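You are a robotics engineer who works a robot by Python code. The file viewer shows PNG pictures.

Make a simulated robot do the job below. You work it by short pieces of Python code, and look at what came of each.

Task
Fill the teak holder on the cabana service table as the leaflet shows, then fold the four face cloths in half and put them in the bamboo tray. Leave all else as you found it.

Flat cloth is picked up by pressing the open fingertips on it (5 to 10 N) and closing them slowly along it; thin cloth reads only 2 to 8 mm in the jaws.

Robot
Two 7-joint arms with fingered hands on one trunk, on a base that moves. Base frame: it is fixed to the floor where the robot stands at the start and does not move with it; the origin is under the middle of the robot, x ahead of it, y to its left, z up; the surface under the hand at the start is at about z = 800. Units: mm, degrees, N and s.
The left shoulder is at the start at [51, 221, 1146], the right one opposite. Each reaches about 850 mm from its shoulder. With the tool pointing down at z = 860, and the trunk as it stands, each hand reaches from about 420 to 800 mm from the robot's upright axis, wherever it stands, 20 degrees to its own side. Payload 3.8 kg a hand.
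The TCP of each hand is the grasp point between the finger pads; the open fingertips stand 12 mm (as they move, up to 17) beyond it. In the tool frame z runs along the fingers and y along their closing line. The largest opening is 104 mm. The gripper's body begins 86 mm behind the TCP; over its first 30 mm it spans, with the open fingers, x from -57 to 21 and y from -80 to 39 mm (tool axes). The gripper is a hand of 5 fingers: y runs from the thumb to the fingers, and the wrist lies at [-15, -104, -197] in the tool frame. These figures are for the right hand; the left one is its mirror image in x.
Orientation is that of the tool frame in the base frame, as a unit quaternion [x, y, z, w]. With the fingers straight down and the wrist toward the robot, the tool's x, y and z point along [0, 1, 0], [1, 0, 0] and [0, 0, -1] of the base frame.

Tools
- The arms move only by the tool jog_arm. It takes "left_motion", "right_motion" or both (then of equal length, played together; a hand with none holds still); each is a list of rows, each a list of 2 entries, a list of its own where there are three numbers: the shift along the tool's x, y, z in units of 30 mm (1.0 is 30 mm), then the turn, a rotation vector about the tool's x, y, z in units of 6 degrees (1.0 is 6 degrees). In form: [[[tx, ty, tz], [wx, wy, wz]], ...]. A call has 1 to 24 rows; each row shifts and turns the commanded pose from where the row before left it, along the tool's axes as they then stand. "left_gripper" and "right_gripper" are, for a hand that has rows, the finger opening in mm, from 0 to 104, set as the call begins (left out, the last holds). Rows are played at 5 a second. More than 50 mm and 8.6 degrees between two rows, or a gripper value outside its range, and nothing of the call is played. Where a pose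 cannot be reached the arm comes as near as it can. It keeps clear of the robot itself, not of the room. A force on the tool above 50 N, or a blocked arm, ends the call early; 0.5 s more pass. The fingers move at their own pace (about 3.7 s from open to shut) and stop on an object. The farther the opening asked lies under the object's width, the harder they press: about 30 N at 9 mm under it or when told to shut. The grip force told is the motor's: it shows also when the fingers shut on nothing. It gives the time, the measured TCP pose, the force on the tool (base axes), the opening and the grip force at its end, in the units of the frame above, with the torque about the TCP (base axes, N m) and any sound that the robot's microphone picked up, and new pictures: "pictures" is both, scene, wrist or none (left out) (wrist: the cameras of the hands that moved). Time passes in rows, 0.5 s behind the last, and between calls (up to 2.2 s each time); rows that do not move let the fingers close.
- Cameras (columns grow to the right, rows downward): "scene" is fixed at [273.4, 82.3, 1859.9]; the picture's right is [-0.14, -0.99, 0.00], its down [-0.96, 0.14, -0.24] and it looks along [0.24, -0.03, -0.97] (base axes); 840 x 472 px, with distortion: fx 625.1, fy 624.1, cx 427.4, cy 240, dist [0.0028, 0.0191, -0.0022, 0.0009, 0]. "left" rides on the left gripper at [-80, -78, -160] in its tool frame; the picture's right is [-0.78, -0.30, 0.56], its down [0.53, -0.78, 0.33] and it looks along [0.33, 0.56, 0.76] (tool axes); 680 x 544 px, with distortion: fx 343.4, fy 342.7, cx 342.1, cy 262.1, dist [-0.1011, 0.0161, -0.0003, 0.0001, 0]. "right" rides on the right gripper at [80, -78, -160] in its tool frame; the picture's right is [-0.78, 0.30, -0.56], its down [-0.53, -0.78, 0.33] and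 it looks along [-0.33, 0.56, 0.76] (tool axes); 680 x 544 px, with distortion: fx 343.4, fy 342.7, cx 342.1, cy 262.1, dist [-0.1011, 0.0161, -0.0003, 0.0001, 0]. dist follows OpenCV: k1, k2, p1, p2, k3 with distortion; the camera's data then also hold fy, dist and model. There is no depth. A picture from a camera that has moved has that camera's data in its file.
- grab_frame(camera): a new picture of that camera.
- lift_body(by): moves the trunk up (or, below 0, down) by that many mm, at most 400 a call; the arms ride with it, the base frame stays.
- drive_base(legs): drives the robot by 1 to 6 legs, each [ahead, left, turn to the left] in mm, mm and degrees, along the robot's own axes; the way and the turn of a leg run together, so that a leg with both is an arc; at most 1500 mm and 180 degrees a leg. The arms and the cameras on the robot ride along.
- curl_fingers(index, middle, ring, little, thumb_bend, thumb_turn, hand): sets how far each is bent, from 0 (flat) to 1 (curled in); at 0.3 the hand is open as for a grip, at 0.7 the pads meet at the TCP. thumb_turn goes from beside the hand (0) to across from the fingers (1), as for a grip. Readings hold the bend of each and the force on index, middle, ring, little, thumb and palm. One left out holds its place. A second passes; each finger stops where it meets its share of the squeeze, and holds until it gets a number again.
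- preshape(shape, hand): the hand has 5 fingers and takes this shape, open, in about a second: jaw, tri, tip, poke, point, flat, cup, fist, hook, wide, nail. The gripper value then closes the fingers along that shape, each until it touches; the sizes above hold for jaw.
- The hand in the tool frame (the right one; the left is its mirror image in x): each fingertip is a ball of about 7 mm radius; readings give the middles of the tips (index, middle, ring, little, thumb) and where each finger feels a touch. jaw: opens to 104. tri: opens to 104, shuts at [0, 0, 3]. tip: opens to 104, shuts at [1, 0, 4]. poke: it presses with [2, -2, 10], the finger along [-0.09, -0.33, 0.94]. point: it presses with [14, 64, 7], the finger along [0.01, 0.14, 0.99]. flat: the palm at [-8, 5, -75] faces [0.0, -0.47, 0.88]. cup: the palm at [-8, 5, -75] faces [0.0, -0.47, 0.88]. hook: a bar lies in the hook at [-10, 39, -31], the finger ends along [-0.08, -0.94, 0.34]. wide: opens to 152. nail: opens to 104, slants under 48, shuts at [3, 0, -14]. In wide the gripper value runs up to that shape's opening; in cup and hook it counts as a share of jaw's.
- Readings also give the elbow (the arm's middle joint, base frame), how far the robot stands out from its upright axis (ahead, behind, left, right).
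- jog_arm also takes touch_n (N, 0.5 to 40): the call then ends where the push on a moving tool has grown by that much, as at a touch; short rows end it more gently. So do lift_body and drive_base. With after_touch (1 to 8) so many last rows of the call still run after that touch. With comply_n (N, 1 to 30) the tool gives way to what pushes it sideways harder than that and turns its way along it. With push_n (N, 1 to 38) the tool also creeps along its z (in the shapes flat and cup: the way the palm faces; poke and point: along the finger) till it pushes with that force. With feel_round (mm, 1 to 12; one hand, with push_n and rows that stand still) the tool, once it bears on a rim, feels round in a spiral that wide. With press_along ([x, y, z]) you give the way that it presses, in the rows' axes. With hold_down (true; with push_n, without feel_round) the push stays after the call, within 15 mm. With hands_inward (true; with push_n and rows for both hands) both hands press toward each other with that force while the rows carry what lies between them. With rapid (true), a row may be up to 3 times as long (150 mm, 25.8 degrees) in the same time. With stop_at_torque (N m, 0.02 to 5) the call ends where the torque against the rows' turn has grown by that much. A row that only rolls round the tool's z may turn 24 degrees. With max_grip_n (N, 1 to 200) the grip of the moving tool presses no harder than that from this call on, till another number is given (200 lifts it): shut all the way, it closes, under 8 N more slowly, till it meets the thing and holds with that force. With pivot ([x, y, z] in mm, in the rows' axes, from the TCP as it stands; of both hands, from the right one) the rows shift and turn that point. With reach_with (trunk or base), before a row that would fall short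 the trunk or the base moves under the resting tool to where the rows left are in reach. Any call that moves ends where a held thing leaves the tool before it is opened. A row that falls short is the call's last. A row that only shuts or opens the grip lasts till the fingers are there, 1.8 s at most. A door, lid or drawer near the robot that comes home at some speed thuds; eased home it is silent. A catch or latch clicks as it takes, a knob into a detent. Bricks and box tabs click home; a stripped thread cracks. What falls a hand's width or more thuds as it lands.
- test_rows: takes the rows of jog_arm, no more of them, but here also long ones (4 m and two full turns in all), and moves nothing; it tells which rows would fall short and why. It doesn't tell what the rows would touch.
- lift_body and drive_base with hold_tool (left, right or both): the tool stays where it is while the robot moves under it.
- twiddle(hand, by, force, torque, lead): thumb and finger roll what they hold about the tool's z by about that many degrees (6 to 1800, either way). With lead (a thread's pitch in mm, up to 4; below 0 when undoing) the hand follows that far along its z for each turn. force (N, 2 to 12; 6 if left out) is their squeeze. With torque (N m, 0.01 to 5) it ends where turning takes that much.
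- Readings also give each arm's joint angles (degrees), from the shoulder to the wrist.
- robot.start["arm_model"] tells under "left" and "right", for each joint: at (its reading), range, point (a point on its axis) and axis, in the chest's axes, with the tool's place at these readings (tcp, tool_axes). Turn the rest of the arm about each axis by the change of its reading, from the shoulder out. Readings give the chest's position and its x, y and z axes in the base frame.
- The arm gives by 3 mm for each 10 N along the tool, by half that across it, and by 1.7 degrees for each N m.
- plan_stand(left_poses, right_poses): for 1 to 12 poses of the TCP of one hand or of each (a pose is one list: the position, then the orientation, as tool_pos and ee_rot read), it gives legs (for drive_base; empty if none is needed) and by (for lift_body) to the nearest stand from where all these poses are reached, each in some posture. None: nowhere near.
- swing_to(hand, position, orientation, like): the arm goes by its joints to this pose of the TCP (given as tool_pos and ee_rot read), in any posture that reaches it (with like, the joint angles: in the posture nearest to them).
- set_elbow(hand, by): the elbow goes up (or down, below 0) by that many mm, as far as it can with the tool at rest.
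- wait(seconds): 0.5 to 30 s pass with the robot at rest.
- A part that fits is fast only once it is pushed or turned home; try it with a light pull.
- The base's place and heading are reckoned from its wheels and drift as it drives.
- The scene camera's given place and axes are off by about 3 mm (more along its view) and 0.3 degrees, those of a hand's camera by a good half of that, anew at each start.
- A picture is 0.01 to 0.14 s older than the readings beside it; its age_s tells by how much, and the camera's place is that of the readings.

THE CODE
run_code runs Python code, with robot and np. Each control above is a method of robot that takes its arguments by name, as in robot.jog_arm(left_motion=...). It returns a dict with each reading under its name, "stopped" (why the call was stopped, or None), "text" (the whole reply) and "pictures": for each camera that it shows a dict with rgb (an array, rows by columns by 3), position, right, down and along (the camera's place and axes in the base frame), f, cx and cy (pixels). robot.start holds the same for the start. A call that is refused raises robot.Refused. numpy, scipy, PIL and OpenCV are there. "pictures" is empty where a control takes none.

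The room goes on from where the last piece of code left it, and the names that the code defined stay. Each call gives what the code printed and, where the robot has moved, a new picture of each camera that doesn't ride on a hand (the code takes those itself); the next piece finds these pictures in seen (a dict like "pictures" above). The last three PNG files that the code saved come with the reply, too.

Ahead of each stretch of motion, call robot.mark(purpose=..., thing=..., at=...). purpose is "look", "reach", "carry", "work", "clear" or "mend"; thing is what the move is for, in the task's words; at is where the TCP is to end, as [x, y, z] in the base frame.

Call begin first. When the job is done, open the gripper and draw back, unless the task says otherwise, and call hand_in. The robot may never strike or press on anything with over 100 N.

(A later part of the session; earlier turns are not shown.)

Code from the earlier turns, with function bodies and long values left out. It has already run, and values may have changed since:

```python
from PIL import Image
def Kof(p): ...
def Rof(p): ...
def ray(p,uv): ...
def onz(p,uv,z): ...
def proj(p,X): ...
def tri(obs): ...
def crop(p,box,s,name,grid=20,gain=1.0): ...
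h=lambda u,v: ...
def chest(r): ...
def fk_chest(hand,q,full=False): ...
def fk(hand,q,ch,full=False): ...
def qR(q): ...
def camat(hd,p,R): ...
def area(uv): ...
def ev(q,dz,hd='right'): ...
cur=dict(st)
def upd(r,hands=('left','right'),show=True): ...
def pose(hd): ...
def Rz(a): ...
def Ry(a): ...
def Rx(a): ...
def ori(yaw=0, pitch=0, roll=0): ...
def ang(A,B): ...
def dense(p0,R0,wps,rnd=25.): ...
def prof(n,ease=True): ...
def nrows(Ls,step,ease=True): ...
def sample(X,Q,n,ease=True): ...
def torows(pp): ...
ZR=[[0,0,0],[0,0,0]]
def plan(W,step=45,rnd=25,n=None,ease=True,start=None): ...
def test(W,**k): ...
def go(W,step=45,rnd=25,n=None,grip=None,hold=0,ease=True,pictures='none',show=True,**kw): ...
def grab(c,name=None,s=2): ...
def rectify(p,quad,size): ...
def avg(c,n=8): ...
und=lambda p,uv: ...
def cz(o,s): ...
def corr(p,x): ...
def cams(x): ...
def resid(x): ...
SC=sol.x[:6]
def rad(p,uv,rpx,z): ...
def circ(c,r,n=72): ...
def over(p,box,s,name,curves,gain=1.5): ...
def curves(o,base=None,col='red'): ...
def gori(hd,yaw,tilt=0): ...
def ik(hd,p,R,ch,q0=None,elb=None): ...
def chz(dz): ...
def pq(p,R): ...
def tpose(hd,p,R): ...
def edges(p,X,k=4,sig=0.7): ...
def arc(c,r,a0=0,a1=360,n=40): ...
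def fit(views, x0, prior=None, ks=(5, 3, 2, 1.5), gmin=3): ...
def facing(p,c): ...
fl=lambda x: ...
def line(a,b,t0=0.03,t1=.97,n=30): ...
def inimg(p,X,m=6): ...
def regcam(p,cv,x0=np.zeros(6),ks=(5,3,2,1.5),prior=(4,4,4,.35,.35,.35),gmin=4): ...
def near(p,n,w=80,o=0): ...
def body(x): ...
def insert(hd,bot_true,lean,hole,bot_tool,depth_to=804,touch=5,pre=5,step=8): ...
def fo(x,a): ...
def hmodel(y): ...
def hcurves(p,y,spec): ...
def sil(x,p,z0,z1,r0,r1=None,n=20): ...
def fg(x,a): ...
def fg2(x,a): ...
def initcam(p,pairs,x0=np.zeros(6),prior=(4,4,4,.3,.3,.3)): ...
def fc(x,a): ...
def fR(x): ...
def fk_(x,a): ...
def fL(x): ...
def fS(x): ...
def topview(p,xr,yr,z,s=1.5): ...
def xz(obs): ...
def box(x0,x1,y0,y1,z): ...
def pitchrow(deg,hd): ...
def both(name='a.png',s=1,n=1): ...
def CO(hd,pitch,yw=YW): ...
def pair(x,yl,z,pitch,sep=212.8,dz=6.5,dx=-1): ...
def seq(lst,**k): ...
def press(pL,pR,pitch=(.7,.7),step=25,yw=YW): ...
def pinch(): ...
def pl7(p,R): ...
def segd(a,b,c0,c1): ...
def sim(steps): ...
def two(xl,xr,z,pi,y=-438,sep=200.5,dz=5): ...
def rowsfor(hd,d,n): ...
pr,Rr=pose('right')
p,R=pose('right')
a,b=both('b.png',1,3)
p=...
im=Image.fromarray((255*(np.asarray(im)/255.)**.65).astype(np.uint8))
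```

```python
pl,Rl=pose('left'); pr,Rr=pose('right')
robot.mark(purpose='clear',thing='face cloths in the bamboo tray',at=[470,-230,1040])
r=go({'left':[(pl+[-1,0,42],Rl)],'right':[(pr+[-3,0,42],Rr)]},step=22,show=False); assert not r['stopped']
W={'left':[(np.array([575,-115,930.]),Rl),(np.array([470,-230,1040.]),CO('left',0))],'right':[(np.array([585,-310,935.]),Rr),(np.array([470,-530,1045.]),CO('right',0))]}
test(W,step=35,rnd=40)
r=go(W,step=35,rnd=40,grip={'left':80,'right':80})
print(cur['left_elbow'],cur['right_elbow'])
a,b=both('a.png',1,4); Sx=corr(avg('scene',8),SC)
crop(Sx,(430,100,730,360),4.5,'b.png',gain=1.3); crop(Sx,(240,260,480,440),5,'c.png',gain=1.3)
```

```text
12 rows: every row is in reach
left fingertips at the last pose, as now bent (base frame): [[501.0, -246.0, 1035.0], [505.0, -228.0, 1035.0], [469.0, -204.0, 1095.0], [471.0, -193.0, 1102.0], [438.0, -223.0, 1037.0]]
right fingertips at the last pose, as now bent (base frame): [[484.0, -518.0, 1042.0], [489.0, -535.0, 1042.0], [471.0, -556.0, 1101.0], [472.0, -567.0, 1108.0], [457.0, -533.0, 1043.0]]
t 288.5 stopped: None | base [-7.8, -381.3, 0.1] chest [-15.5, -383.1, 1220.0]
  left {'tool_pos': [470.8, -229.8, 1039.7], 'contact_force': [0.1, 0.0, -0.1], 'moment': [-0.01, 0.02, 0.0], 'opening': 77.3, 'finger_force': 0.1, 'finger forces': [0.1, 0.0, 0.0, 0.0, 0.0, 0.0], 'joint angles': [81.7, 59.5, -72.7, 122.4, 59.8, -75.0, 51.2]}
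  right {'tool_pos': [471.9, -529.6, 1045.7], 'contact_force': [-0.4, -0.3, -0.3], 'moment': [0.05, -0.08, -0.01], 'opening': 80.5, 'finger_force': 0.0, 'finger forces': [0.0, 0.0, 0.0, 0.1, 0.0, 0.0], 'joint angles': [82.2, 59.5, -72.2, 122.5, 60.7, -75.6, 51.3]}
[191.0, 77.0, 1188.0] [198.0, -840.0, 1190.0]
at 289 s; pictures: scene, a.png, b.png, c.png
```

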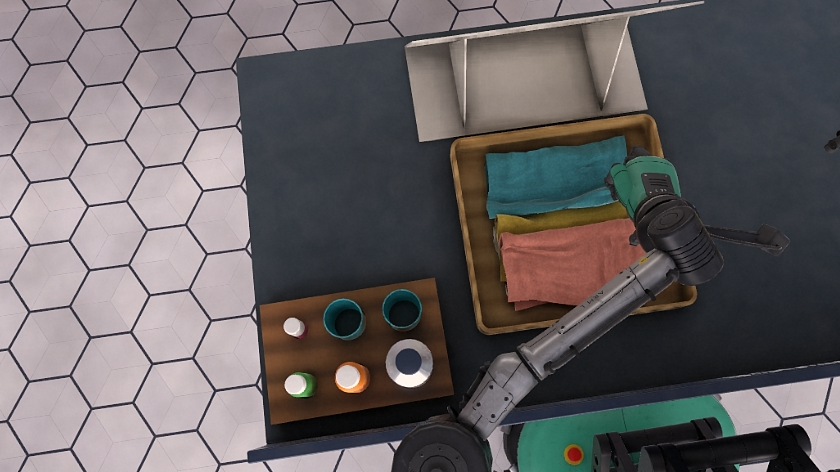

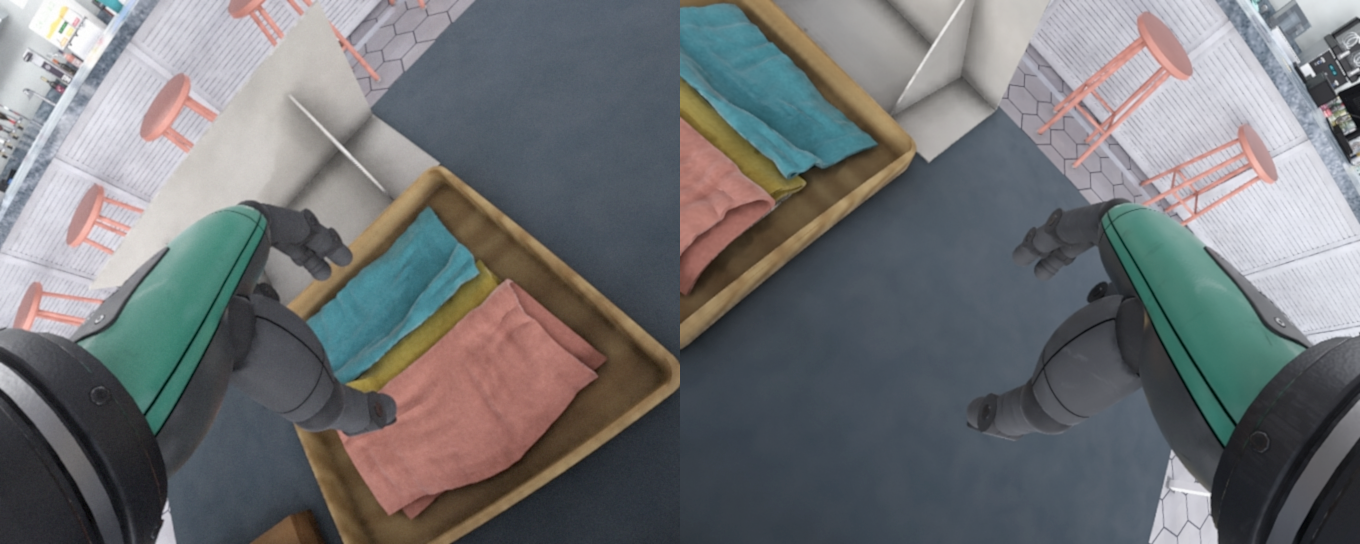

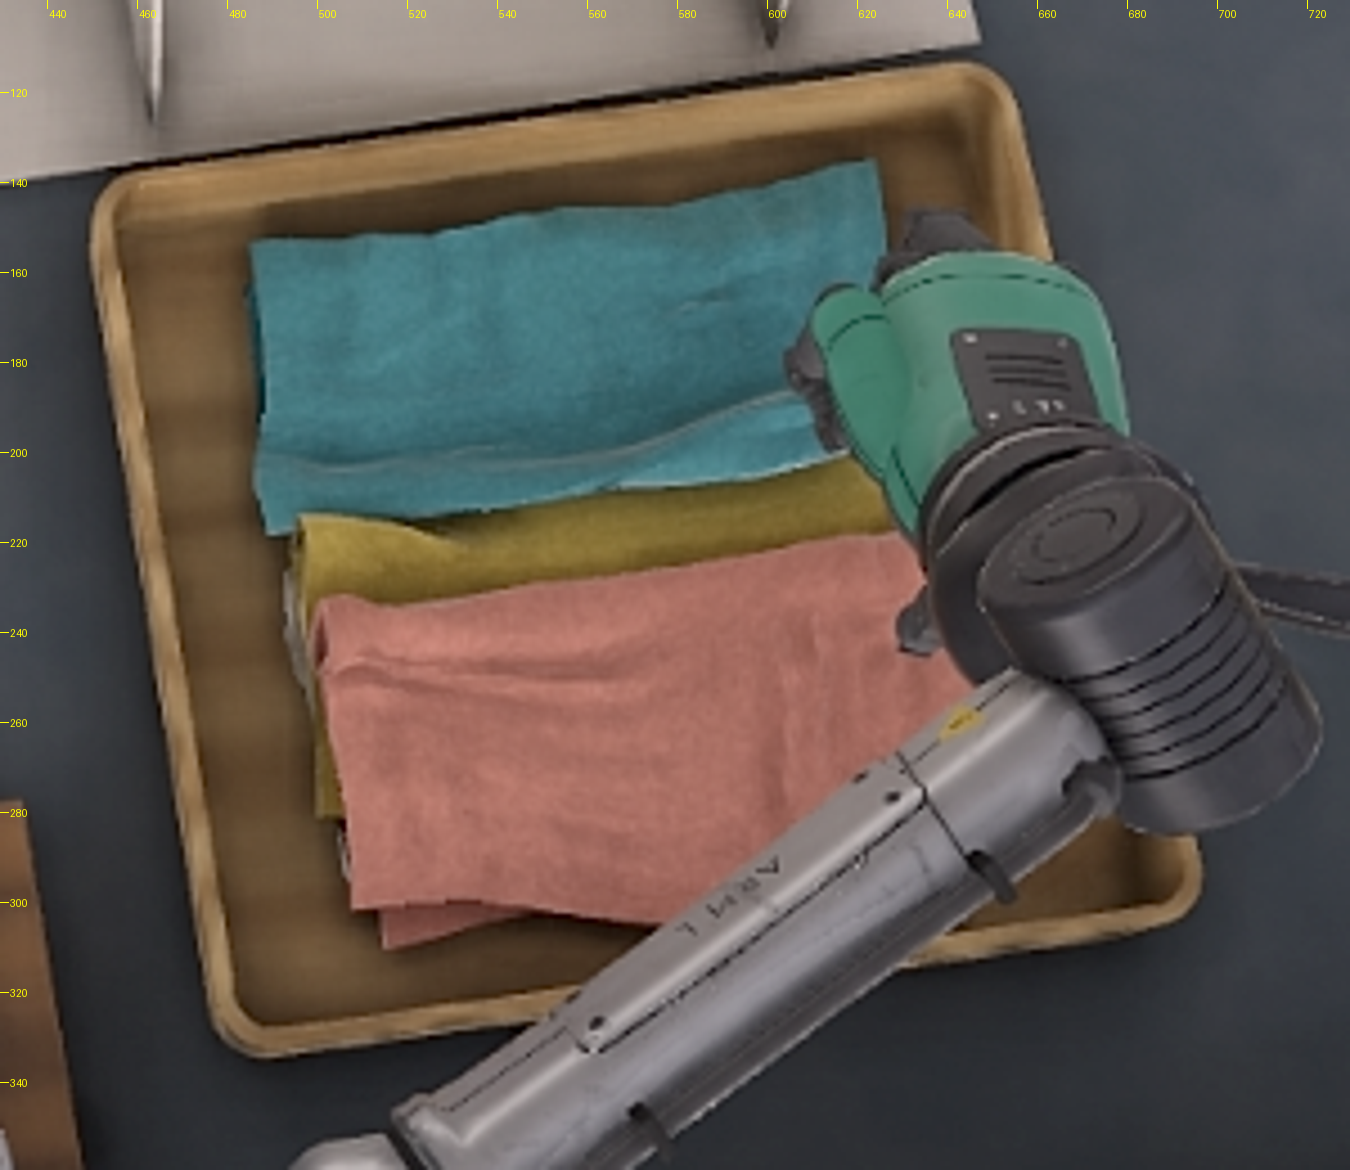

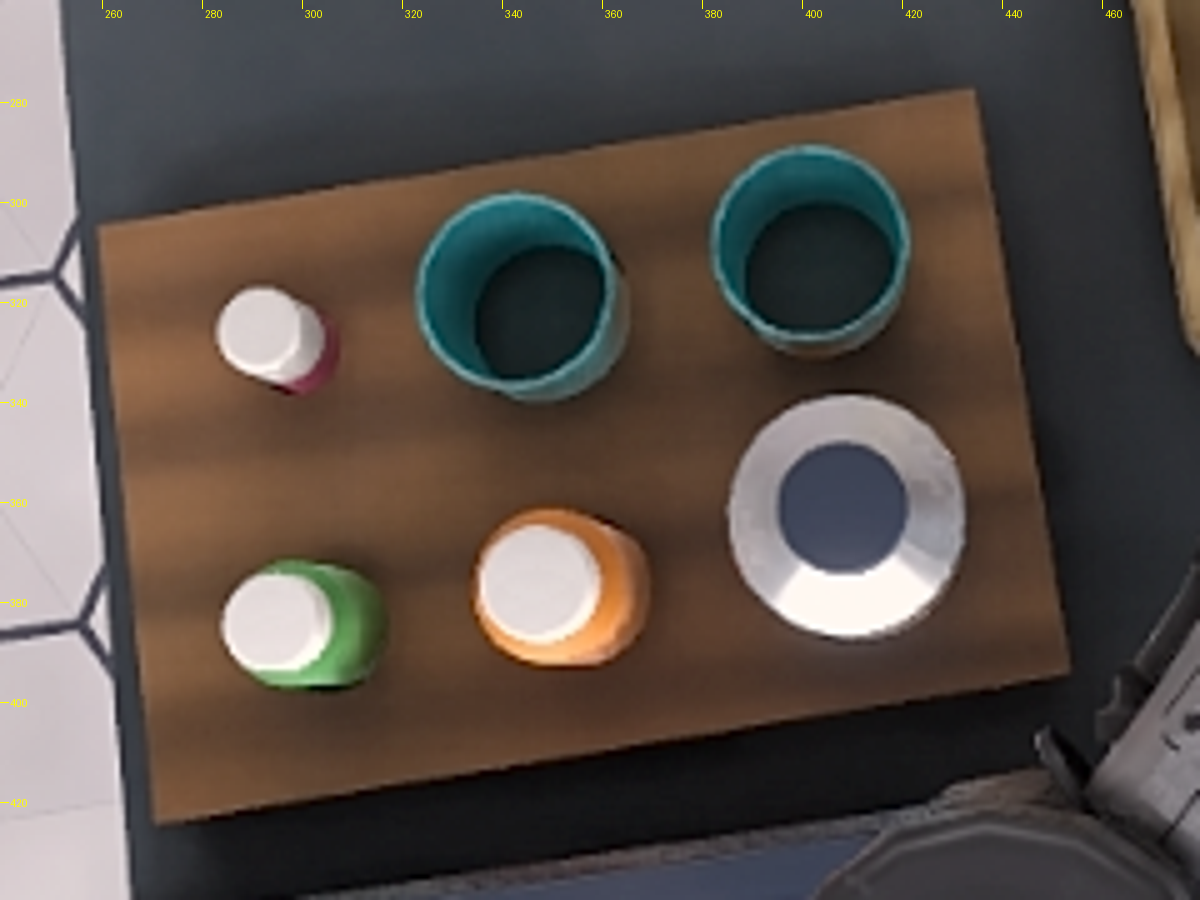

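```python
S0=robot.start['pictures']['scene']['rgb']
im=Image.new('RGB',(1680,944)); im.paste(Image.fromarray(S0),(0,0)); im.paste(Image.fromarray(Sx['rgb']),(840,0))
im.paste(Image.fromarray(((S0.astype(int)+Sx['rgb'])//2).astype(np.uint8)),(0,472)); im.save('a.png')
crop(avg('right',10),(0,90,230,300),6,'b.png',gain=1.8)
```

```text
at 289 s; pictures: a.png, b.png
```

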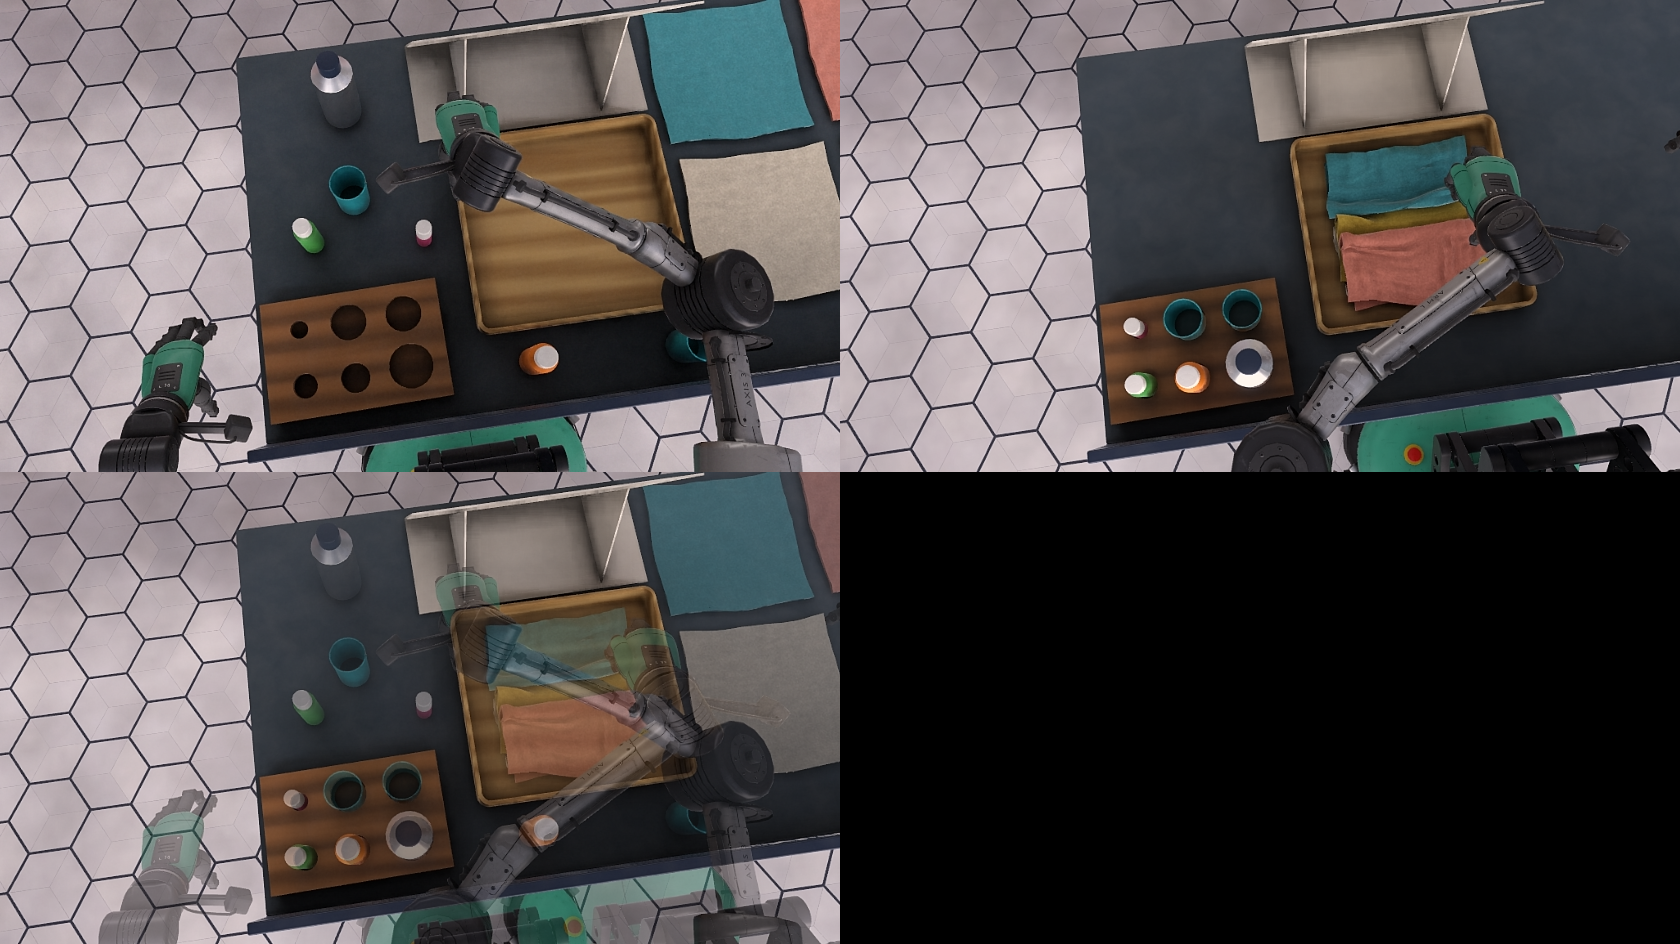

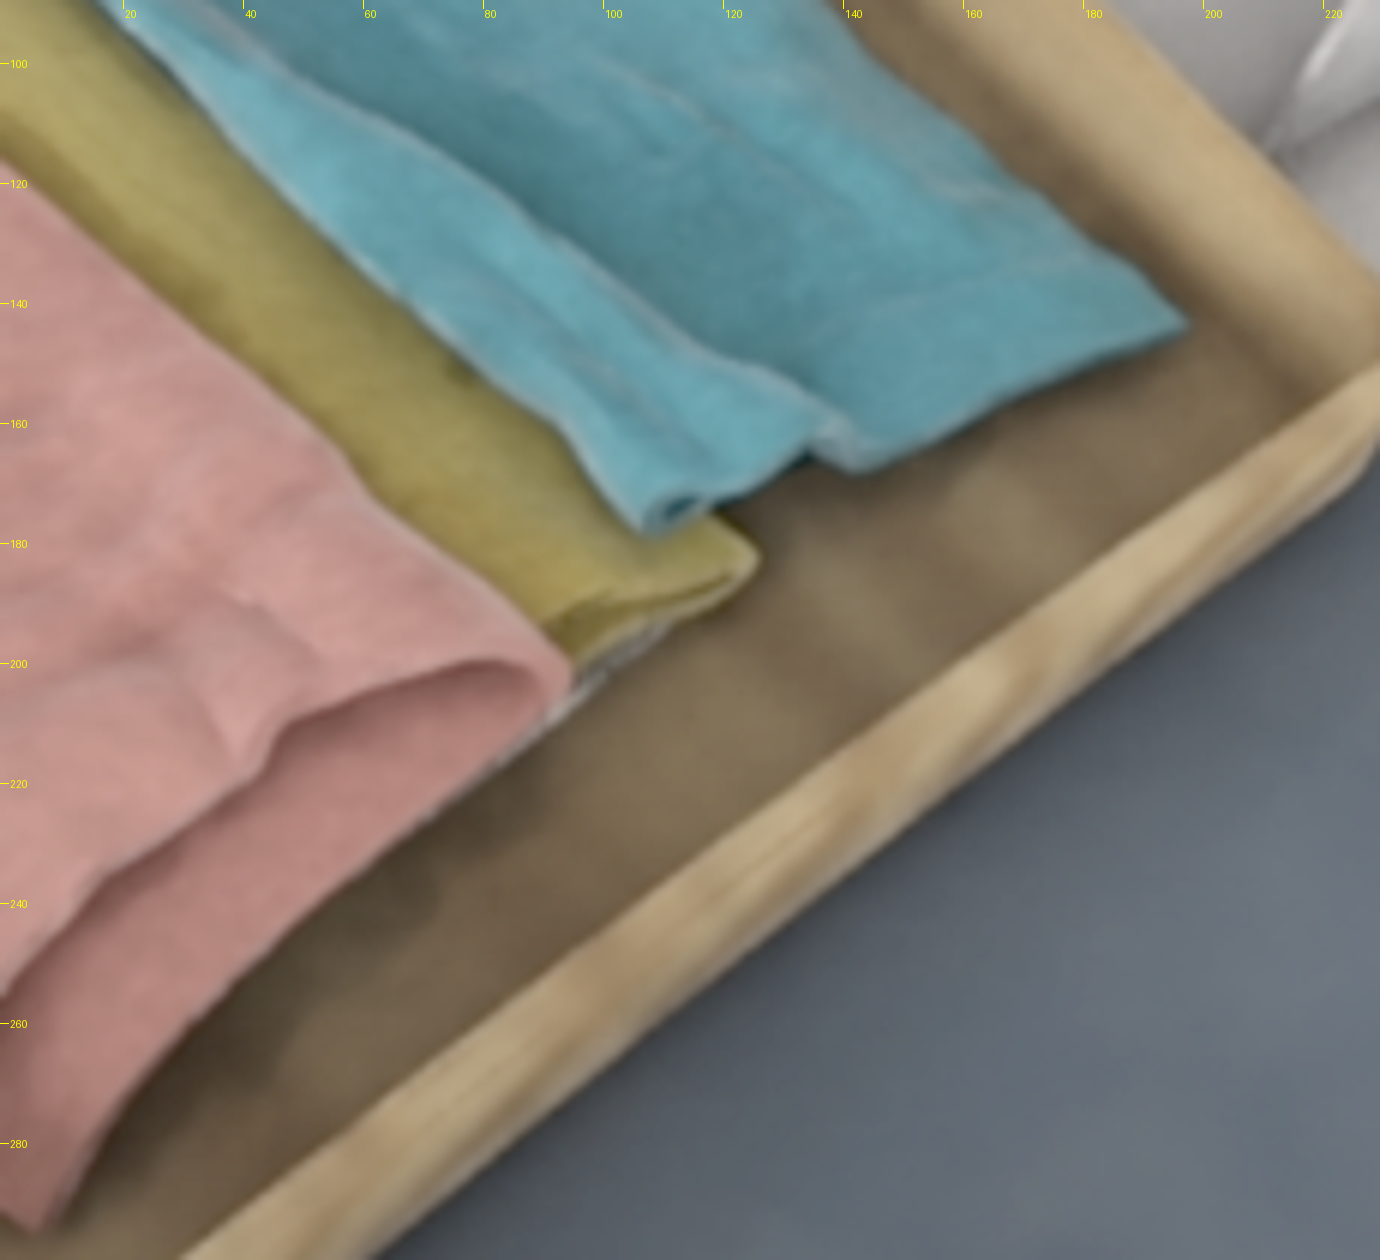

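Request:
hand_in()

```text
Handed in.
```

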